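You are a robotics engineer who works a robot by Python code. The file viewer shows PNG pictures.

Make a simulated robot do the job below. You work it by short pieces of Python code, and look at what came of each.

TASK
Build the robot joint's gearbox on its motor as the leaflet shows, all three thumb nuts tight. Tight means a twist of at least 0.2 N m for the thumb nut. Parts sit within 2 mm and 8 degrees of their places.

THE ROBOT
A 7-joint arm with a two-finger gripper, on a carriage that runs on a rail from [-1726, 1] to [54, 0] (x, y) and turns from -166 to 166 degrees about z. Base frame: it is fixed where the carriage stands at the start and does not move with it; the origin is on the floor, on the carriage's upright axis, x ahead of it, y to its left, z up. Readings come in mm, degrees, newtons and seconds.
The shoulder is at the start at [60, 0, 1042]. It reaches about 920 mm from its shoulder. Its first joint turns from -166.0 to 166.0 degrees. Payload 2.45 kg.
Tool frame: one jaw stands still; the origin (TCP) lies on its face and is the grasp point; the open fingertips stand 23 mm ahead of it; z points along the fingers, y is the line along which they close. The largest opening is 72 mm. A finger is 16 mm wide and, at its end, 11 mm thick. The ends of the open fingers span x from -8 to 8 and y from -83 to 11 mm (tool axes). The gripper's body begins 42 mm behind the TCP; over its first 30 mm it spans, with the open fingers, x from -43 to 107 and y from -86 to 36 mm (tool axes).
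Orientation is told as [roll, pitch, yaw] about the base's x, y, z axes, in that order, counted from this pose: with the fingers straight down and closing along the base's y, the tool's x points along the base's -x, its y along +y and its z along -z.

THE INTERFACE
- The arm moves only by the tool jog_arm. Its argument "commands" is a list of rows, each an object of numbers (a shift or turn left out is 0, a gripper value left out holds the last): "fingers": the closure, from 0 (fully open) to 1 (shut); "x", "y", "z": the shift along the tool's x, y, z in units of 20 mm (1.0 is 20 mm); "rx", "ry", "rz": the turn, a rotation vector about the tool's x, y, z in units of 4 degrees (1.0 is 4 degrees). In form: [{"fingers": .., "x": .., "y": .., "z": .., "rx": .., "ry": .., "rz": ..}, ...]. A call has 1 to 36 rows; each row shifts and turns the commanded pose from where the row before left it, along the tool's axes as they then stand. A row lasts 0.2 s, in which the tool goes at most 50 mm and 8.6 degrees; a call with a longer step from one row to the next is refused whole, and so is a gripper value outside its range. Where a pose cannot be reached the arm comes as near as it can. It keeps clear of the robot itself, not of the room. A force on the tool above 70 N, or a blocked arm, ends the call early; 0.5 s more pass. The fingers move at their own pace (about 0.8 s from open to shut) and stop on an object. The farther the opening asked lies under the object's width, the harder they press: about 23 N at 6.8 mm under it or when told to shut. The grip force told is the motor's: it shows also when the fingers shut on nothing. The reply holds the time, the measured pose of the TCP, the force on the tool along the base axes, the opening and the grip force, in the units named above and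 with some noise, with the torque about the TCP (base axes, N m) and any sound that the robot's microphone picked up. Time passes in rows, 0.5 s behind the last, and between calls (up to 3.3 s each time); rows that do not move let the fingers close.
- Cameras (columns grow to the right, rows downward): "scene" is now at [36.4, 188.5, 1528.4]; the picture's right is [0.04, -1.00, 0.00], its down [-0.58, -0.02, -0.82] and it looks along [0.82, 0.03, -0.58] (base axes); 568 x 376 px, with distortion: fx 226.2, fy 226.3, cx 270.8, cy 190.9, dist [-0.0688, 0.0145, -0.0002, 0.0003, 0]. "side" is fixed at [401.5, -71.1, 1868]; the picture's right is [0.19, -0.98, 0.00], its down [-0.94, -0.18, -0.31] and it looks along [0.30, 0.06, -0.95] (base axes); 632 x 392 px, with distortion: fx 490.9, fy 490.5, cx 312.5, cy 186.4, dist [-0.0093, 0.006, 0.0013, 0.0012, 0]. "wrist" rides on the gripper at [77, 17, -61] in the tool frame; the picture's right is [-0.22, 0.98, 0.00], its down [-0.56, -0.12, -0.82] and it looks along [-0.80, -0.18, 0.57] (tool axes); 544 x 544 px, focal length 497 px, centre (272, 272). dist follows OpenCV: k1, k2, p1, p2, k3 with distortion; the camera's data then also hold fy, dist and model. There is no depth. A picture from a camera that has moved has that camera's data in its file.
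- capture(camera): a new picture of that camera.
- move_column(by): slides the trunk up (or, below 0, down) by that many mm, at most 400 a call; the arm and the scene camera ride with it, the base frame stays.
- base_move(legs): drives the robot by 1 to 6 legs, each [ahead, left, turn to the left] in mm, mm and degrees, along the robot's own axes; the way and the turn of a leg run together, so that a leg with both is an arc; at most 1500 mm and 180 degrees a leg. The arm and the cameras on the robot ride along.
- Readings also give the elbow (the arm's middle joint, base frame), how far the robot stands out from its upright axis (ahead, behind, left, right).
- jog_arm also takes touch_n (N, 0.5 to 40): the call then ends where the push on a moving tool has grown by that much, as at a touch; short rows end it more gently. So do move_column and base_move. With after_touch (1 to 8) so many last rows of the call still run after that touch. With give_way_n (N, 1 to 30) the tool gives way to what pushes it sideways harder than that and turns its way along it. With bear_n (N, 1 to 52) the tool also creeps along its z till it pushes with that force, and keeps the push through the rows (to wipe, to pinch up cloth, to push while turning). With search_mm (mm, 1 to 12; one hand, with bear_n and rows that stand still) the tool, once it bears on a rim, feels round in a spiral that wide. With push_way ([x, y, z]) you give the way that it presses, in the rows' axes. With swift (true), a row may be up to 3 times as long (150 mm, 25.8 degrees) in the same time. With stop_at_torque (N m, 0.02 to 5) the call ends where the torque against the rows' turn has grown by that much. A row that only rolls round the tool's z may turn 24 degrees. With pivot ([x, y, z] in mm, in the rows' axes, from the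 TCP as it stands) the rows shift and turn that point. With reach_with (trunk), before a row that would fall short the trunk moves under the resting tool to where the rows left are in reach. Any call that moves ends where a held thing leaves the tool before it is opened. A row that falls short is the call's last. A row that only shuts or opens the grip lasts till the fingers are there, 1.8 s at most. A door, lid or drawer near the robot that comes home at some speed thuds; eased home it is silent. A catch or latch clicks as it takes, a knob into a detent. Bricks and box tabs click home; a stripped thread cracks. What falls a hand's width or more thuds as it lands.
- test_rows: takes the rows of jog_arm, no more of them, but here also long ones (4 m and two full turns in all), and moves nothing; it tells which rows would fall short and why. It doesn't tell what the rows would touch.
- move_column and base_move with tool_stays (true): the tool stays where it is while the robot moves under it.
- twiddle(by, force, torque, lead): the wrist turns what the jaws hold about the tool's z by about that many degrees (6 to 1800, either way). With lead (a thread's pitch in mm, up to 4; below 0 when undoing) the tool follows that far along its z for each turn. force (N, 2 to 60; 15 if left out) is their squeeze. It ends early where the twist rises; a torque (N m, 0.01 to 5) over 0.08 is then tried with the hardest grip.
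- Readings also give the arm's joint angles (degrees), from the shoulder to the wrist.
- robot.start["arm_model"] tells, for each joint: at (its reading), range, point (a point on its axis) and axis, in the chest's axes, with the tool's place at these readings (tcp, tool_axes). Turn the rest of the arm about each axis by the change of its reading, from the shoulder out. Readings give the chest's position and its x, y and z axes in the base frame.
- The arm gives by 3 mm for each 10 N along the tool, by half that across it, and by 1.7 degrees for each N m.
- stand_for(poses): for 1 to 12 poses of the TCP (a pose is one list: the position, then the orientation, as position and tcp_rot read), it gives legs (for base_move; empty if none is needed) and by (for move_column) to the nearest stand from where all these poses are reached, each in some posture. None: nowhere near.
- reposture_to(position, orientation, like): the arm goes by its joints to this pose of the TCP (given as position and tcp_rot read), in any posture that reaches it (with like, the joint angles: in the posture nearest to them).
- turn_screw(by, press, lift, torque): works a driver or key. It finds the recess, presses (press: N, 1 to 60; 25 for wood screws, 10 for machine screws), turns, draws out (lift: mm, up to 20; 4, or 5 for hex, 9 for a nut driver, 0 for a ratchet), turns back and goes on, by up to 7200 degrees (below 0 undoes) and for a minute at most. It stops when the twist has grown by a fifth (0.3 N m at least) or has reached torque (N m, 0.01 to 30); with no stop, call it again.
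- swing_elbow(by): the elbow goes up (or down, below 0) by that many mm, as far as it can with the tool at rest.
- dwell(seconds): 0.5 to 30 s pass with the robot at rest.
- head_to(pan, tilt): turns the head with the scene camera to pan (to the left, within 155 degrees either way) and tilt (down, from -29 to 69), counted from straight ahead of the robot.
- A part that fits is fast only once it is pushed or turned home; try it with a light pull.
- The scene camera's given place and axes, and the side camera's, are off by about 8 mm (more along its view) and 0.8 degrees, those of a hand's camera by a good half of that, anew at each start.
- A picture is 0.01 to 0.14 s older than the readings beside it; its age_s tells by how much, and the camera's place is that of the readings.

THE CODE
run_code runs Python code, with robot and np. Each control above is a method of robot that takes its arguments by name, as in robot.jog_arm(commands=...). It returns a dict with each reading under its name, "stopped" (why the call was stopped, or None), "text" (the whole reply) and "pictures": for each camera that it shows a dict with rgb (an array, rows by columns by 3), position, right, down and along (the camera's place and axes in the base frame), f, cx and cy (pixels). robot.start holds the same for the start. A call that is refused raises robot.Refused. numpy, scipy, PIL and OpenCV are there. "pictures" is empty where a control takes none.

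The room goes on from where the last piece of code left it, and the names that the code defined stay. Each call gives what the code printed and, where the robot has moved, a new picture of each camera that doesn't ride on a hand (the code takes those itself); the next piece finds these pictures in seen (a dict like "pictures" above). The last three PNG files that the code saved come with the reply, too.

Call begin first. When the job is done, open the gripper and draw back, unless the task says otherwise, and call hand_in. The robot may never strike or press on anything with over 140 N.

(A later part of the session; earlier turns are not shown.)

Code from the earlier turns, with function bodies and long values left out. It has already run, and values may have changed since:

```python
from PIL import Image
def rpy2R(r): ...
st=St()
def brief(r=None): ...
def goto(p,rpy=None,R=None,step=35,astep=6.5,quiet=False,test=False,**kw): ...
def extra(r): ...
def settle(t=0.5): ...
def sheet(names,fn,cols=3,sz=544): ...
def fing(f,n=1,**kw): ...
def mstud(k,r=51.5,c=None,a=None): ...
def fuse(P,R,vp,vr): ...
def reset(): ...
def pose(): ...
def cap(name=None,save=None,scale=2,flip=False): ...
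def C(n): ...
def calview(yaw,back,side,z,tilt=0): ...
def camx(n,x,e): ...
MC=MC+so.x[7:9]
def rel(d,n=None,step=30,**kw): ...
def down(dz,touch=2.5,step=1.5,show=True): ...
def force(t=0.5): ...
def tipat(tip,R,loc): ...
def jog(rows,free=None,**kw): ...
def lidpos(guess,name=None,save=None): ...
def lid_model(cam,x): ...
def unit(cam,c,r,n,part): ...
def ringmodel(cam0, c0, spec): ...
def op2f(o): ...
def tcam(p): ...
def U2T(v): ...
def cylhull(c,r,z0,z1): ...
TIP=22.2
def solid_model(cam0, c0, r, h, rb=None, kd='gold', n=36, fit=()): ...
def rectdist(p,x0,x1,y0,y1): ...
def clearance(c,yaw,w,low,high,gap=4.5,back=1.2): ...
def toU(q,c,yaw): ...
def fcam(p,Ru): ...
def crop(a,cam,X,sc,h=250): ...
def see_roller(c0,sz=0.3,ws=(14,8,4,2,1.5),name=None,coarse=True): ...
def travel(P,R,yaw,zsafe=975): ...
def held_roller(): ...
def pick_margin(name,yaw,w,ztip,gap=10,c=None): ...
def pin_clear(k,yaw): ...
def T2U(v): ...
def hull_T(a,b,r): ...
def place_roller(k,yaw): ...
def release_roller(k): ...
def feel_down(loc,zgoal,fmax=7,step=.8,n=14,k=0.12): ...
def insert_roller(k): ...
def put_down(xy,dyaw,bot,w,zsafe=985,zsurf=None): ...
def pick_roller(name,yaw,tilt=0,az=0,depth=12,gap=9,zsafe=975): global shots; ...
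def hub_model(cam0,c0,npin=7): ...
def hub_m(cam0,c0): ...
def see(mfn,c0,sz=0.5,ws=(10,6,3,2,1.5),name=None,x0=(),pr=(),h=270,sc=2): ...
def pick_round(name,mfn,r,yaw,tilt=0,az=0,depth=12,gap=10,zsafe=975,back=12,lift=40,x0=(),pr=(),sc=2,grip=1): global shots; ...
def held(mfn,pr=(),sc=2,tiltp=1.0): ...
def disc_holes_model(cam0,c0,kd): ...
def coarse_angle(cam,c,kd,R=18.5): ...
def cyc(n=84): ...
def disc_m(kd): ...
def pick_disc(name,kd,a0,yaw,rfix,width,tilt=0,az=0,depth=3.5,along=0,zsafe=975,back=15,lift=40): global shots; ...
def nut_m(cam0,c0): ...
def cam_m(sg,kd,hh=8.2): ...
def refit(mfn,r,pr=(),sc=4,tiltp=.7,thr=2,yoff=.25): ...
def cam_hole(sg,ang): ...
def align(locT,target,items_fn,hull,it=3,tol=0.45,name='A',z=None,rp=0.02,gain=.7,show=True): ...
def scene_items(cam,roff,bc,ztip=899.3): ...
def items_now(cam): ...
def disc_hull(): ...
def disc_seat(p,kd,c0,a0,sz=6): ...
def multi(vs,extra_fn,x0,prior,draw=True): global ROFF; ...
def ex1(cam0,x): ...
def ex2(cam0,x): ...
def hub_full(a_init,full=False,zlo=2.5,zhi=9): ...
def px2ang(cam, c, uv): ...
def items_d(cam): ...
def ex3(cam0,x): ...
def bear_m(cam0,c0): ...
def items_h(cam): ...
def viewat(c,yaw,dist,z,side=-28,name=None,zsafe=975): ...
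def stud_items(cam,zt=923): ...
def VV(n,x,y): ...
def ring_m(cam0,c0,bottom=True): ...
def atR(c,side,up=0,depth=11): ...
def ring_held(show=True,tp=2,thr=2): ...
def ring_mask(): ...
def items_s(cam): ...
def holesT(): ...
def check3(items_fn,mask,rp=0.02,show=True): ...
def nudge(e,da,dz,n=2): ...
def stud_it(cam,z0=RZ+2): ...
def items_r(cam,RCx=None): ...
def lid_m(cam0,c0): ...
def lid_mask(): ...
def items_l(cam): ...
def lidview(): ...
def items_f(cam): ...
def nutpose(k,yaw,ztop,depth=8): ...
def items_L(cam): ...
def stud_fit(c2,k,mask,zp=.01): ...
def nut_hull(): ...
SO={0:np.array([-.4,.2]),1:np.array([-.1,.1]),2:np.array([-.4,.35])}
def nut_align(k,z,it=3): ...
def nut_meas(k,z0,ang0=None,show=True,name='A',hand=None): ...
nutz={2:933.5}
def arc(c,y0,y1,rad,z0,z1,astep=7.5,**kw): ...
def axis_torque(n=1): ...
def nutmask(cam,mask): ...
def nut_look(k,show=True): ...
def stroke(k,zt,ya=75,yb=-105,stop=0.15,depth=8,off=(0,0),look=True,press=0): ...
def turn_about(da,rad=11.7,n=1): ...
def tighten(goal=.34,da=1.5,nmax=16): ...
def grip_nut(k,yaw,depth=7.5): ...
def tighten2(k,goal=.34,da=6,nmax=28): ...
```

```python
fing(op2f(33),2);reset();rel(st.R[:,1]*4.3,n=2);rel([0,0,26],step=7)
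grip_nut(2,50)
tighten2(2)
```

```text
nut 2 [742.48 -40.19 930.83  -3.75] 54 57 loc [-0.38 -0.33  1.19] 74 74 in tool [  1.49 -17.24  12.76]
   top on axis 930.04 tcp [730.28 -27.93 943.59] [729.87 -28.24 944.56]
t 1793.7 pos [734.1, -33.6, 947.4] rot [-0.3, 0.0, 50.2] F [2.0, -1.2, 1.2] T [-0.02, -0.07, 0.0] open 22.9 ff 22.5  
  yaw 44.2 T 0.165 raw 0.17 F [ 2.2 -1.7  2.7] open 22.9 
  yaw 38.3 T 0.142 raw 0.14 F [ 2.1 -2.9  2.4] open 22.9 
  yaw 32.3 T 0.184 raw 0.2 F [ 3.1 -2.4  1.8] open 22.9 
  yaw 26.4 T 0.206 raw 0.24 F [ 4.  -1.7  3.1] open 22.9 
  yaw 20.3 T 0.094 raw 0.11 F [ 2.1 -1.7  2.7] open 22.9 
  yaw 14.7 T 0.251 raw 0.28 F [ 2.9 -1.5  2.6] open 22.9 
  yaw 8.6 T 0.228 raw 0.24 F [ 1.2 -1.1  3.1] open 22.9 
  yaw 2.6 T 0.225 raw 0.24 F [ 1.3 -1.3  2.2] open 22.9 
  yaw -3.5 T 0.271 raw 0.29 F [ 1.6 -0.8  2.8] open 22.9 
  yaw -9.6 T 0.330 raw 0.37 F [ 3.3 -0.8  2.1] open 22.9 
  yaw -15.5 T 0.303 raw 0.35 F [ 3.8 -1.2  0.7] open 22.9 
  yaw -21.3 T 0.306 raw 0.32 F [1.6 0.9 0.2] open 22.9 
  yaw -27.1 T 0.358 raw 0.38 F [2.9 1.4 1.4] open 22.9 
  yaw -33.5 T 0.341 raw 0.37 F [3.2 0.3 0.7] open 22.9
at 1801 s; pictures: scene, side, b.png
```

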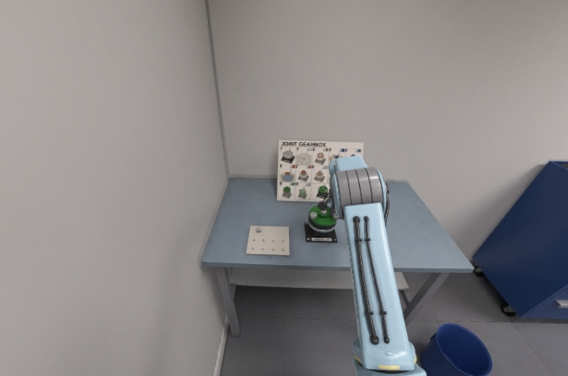

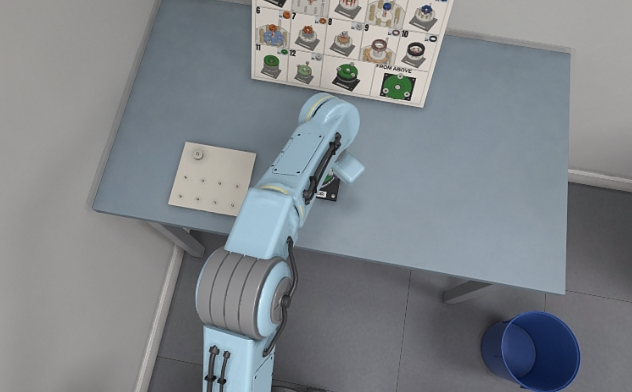

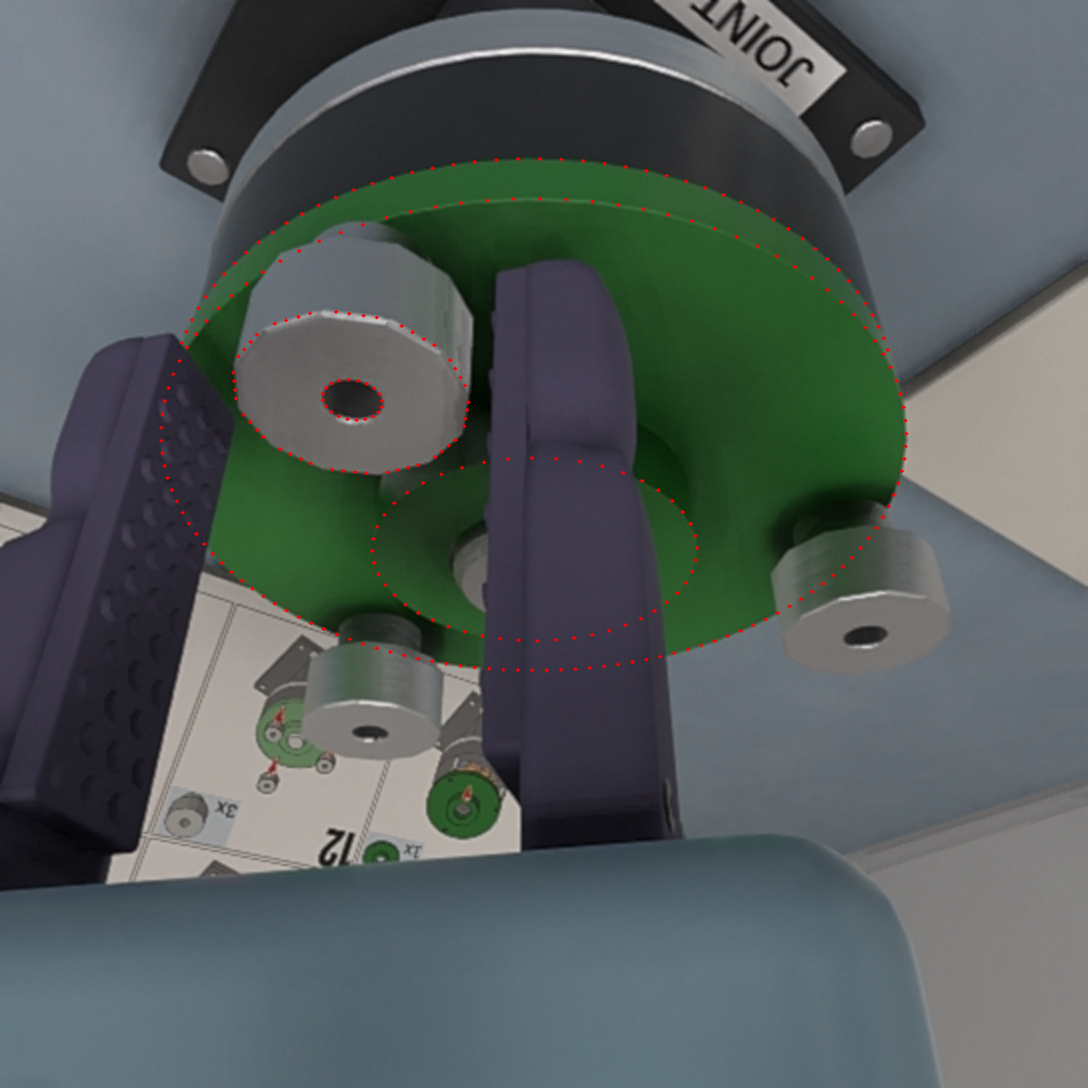

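```python
def Tax(r):
    F=np.array(r.get('mean force',r['wrist_force']));d=st.R[:,1]*0.0118;return r['torque'][2]+d[0]*F[1]-d[1]*F[0]
print([round(Tax(settle()),3) for i in range(10)],st.r['t'],st.r['tcp_rot'])
c=mstud(2)+SO[2];z=st.P[2]
r=arc(c,st.yaw,st.yaw-3,11.8,z,z,free=True);print(r['t'],round(Tax(r),3),r['tcp_rot'],r['opening'])
for i in range(14):
    r=settle();print(r['t'],round(Tax(r),3),r['tcp_rot'][2],r['opening'])
```

```text
[np.float64(0.166), np.float64(0.127), np.float64(0.128), np.float64(0.13), np.float64(0.05), np.float64(0.068), np.float64(0.053), np.float64(0.065), np.float64(0.072), np.float64(0.055)] 1806.6 [0.0, -0.2, -34.0]
1807.1 0.351 [0.0, -0.2, -36.5] 22.9
1807.6 0.168 -36.8 22.9
1808.1 0.149 -37.0 22.9
1808.6 0.105 -37.1 22.9
1809.1 0.086 -37.1 22.9
1809.6 0.082 -37.1 22.9
1810.1 0.061 -37.1 22.9
1810.6 0.044 -37.1 22.9
1811.1 0.047 -37.1 22.9
1811.7 0.148 -37.0 22.9
1812.2 0.1 -37.0 22.9
1812.7 0.094 -37.0 22.9
1813.2 0.099 -37.0 22.9
1813.7 0.139 -37.0 22.9
1814.2 0.082 -37.0 22.9
at 1814 s; pictures: scene, side
```

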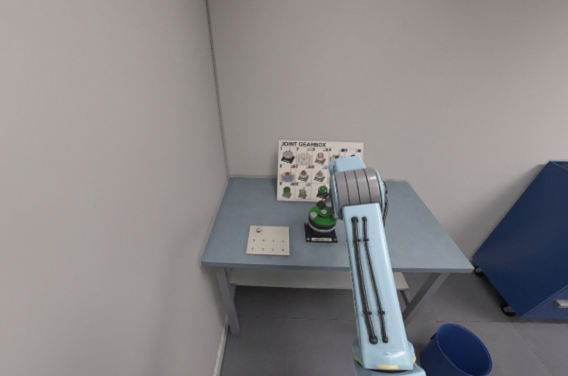

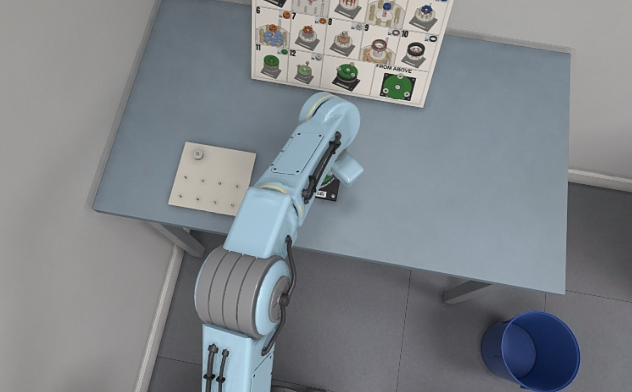

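```python
def recheck(k,n=3):
    c=mstud(k)+SO[k];z=st.P[2]
    for i in range(n):
        r=arc(c,st.yaw,st.yaw-3,11.8,z,z,free=True);print('  nut',k,'T %.3f'%Tax(r),r['tcp_rot'][2],r['opening']);extra(r)
def leave():
    fing(op2f(33),2);reset();rel(st.R[:,1]*4.3,n=2);rel([0,0,26],step=7)
recheck(2,2);leave()
grip_nut(0,-24);recheck(0,4);leave()
grip_nut(1,-1);recheck(1,4);leave()
```

```text
nut 2 T 0.379 -39.4 22.9
  nut 2 T 0.373 -42.0 22.9
  nut 0 [820.26   4.61 930.09  -7.89] 60 62 loc [0.44 0.43 0.85] 25 25 in tool [ -0.35 -17.56  13.12]
   top on axis 930.13 tcp [827.04  20.83 943.19] [827.51  21.14 944.32]
t 1824.6 pos [825.5, 14.6, 946.3] rot [0.1, 0.0, -24.3] F [-0.1, -0.2, -0.3] T [0.06, 0.03, 0.0] open 23.6 ff 23.1  
  nut 0 T -0.078 -26.9 23.3
  nut 0 T 0.219 -29.4 23.5
  nut 0 T 0.270 -32.5 23.1
  nut 0 T 0.377 -35.2 23.6
  nut 1 [743.07  49.29 930.31  -6.45] 55 59 loc [0.25 0.39 1.4 ] 33 33 in tool [ -0.34 -17.3   12.92]
   top on axis 930.26 tcp [743.02  66.61 943.21] [743.2   66.91 944.4 ]
t 1836.8 pos [743.6, 61.4, 944.3] rot [-0.1, 0.1, -1.3] F [-0.2, 1.6, -0.1] T [0.02, 0.0, 0.06] open 23.1 ff 22.7  
  nut 1 T 0.315 -3.7 23.3
  nut 1 T 0.321 -6.6 24.1
  nut 1 T 0.297 -9.4 24.1
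  nut 1 T 0.231 -12.7 24.5
at 1841 s; pictures: scene, side, b.png
```

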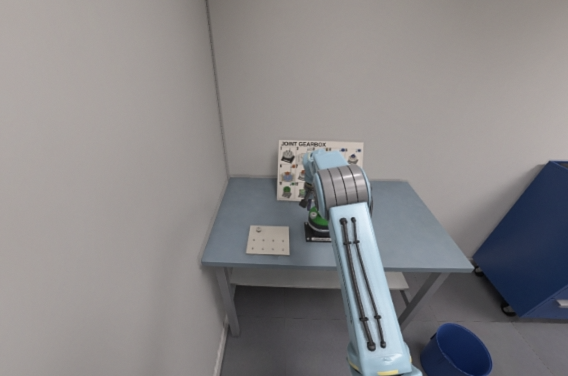

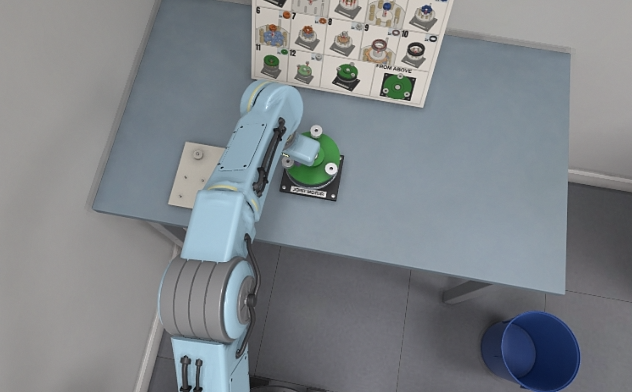

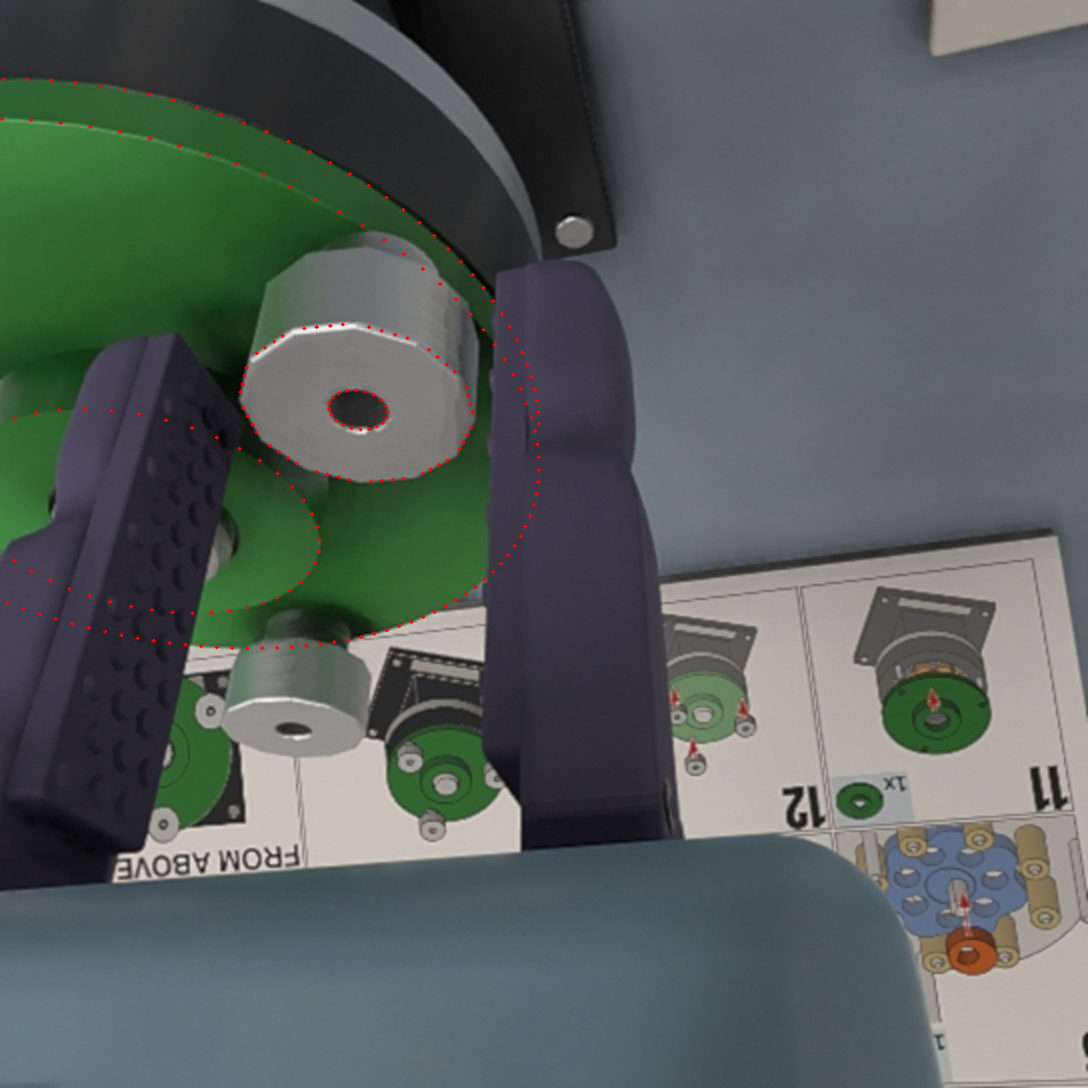

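```python
fing(0,1)
viewat(MC,-10,85,975,-38,'Z1',zsafe=985)
viewat(MC,55,85,975,-38,'Z2',zsafe=985)
travel(np.array([560,-220,1080.]),rpy2R([0,0,20]),20,zsafe=1030);settle();brief()
sheet(['Z1','Z2'],'a.png',2,850)
r=robot.capture(camera='side');Image.fromarray(r['pictures']['side']['rgb']).resize((1580,980),Image.LANCZOS).save('b.png')
Image.fromarray(robot.start['pictures']['side']['rgb']).resize((1264,784),Image.LANCZOS).save('c.png')
```

```text
t 1852.8 pos [558.7, -220.4, 1079.0] rot [0.1, 0.1, 19.9] F [-0.2, -0.8, -0.1] T [0.0, 0.01, 0.0] open 71.6 ff 0.1
at 1853 s; pictures: scene, side, a.png, b.png, c.png
```

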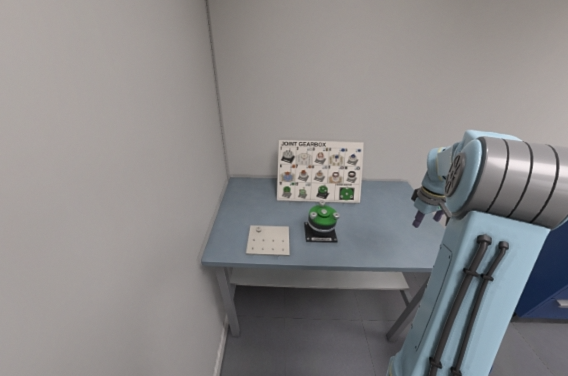

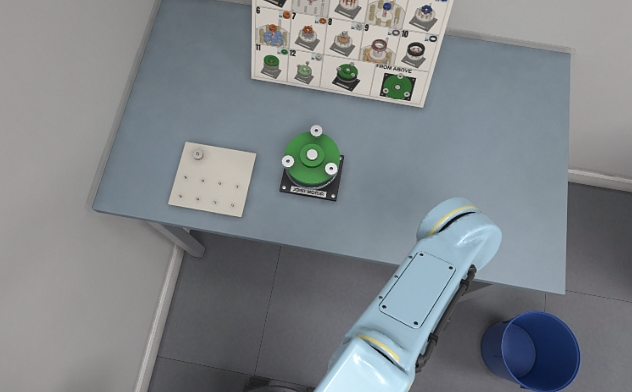

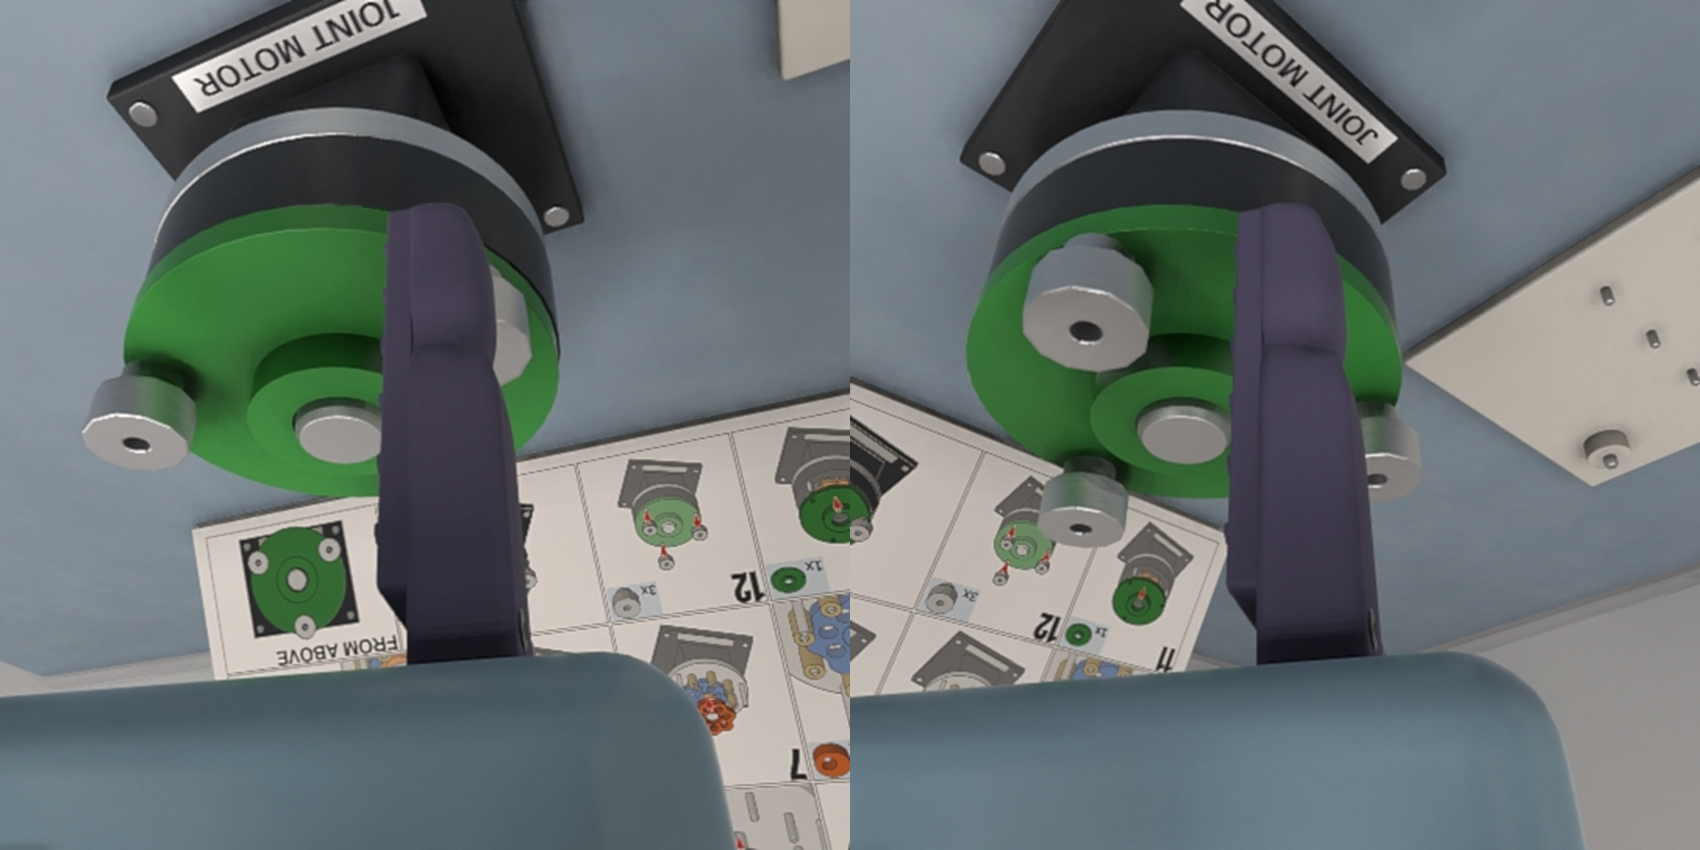

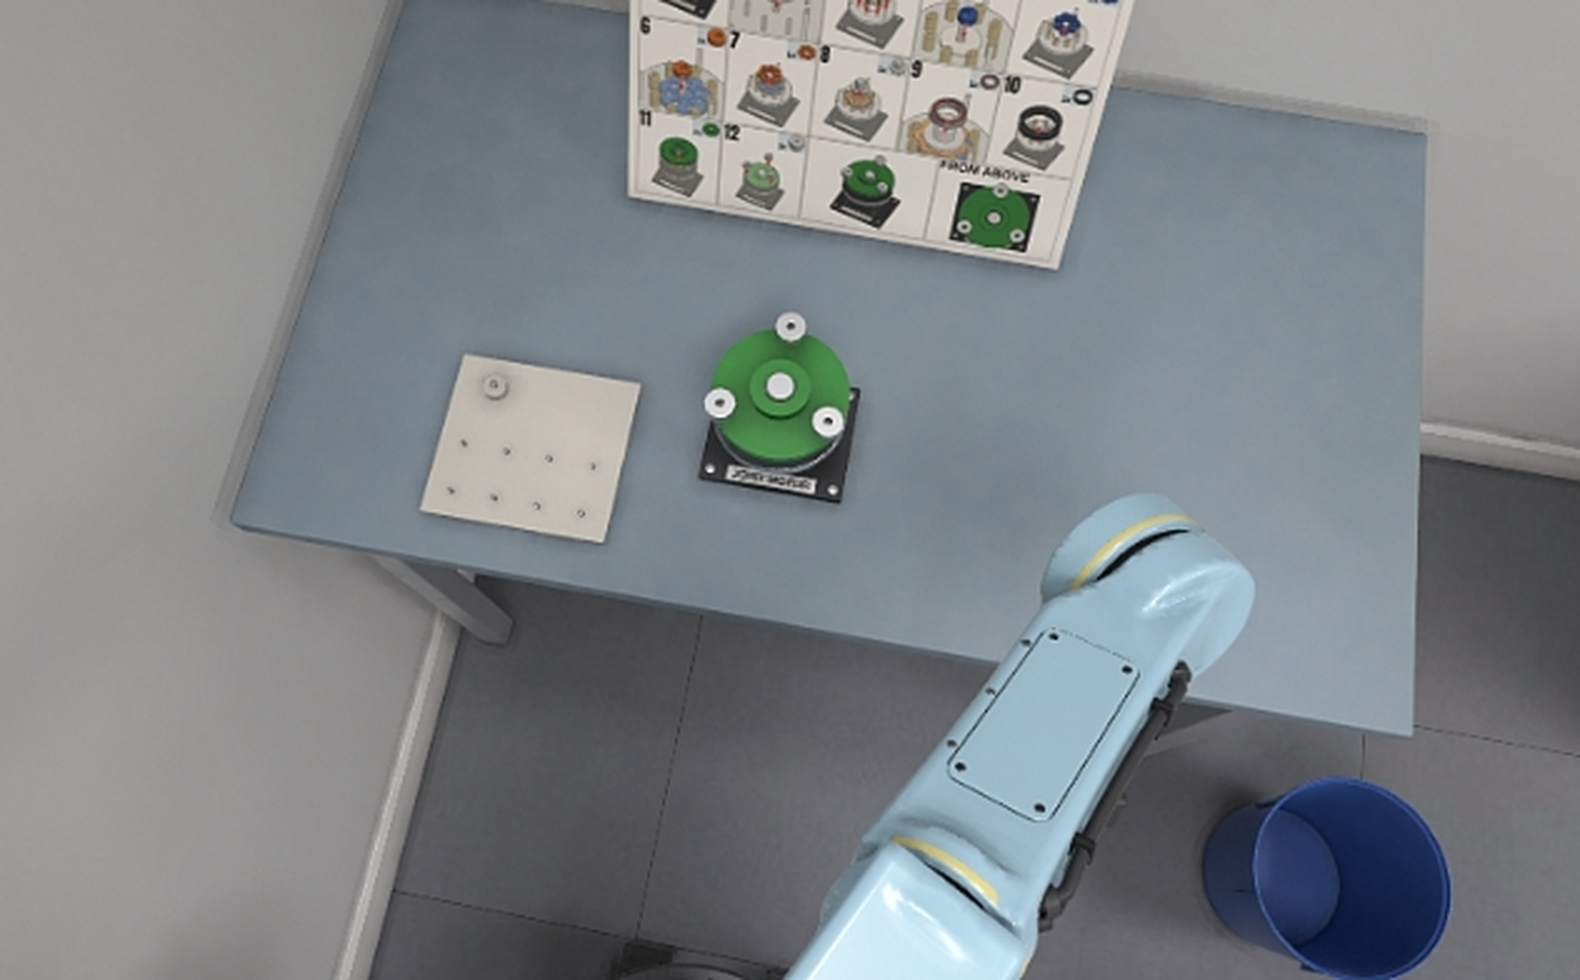

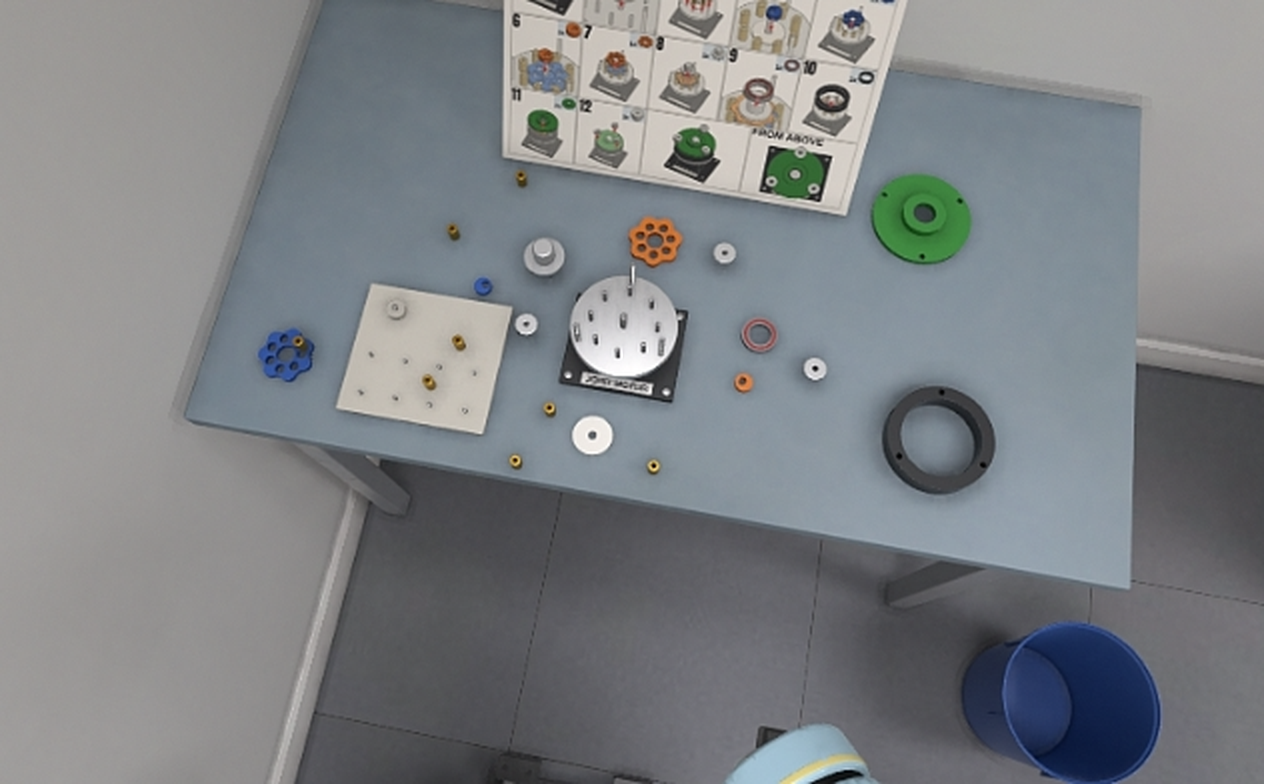

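Request:
hand_in()

```text
Handed in.
```

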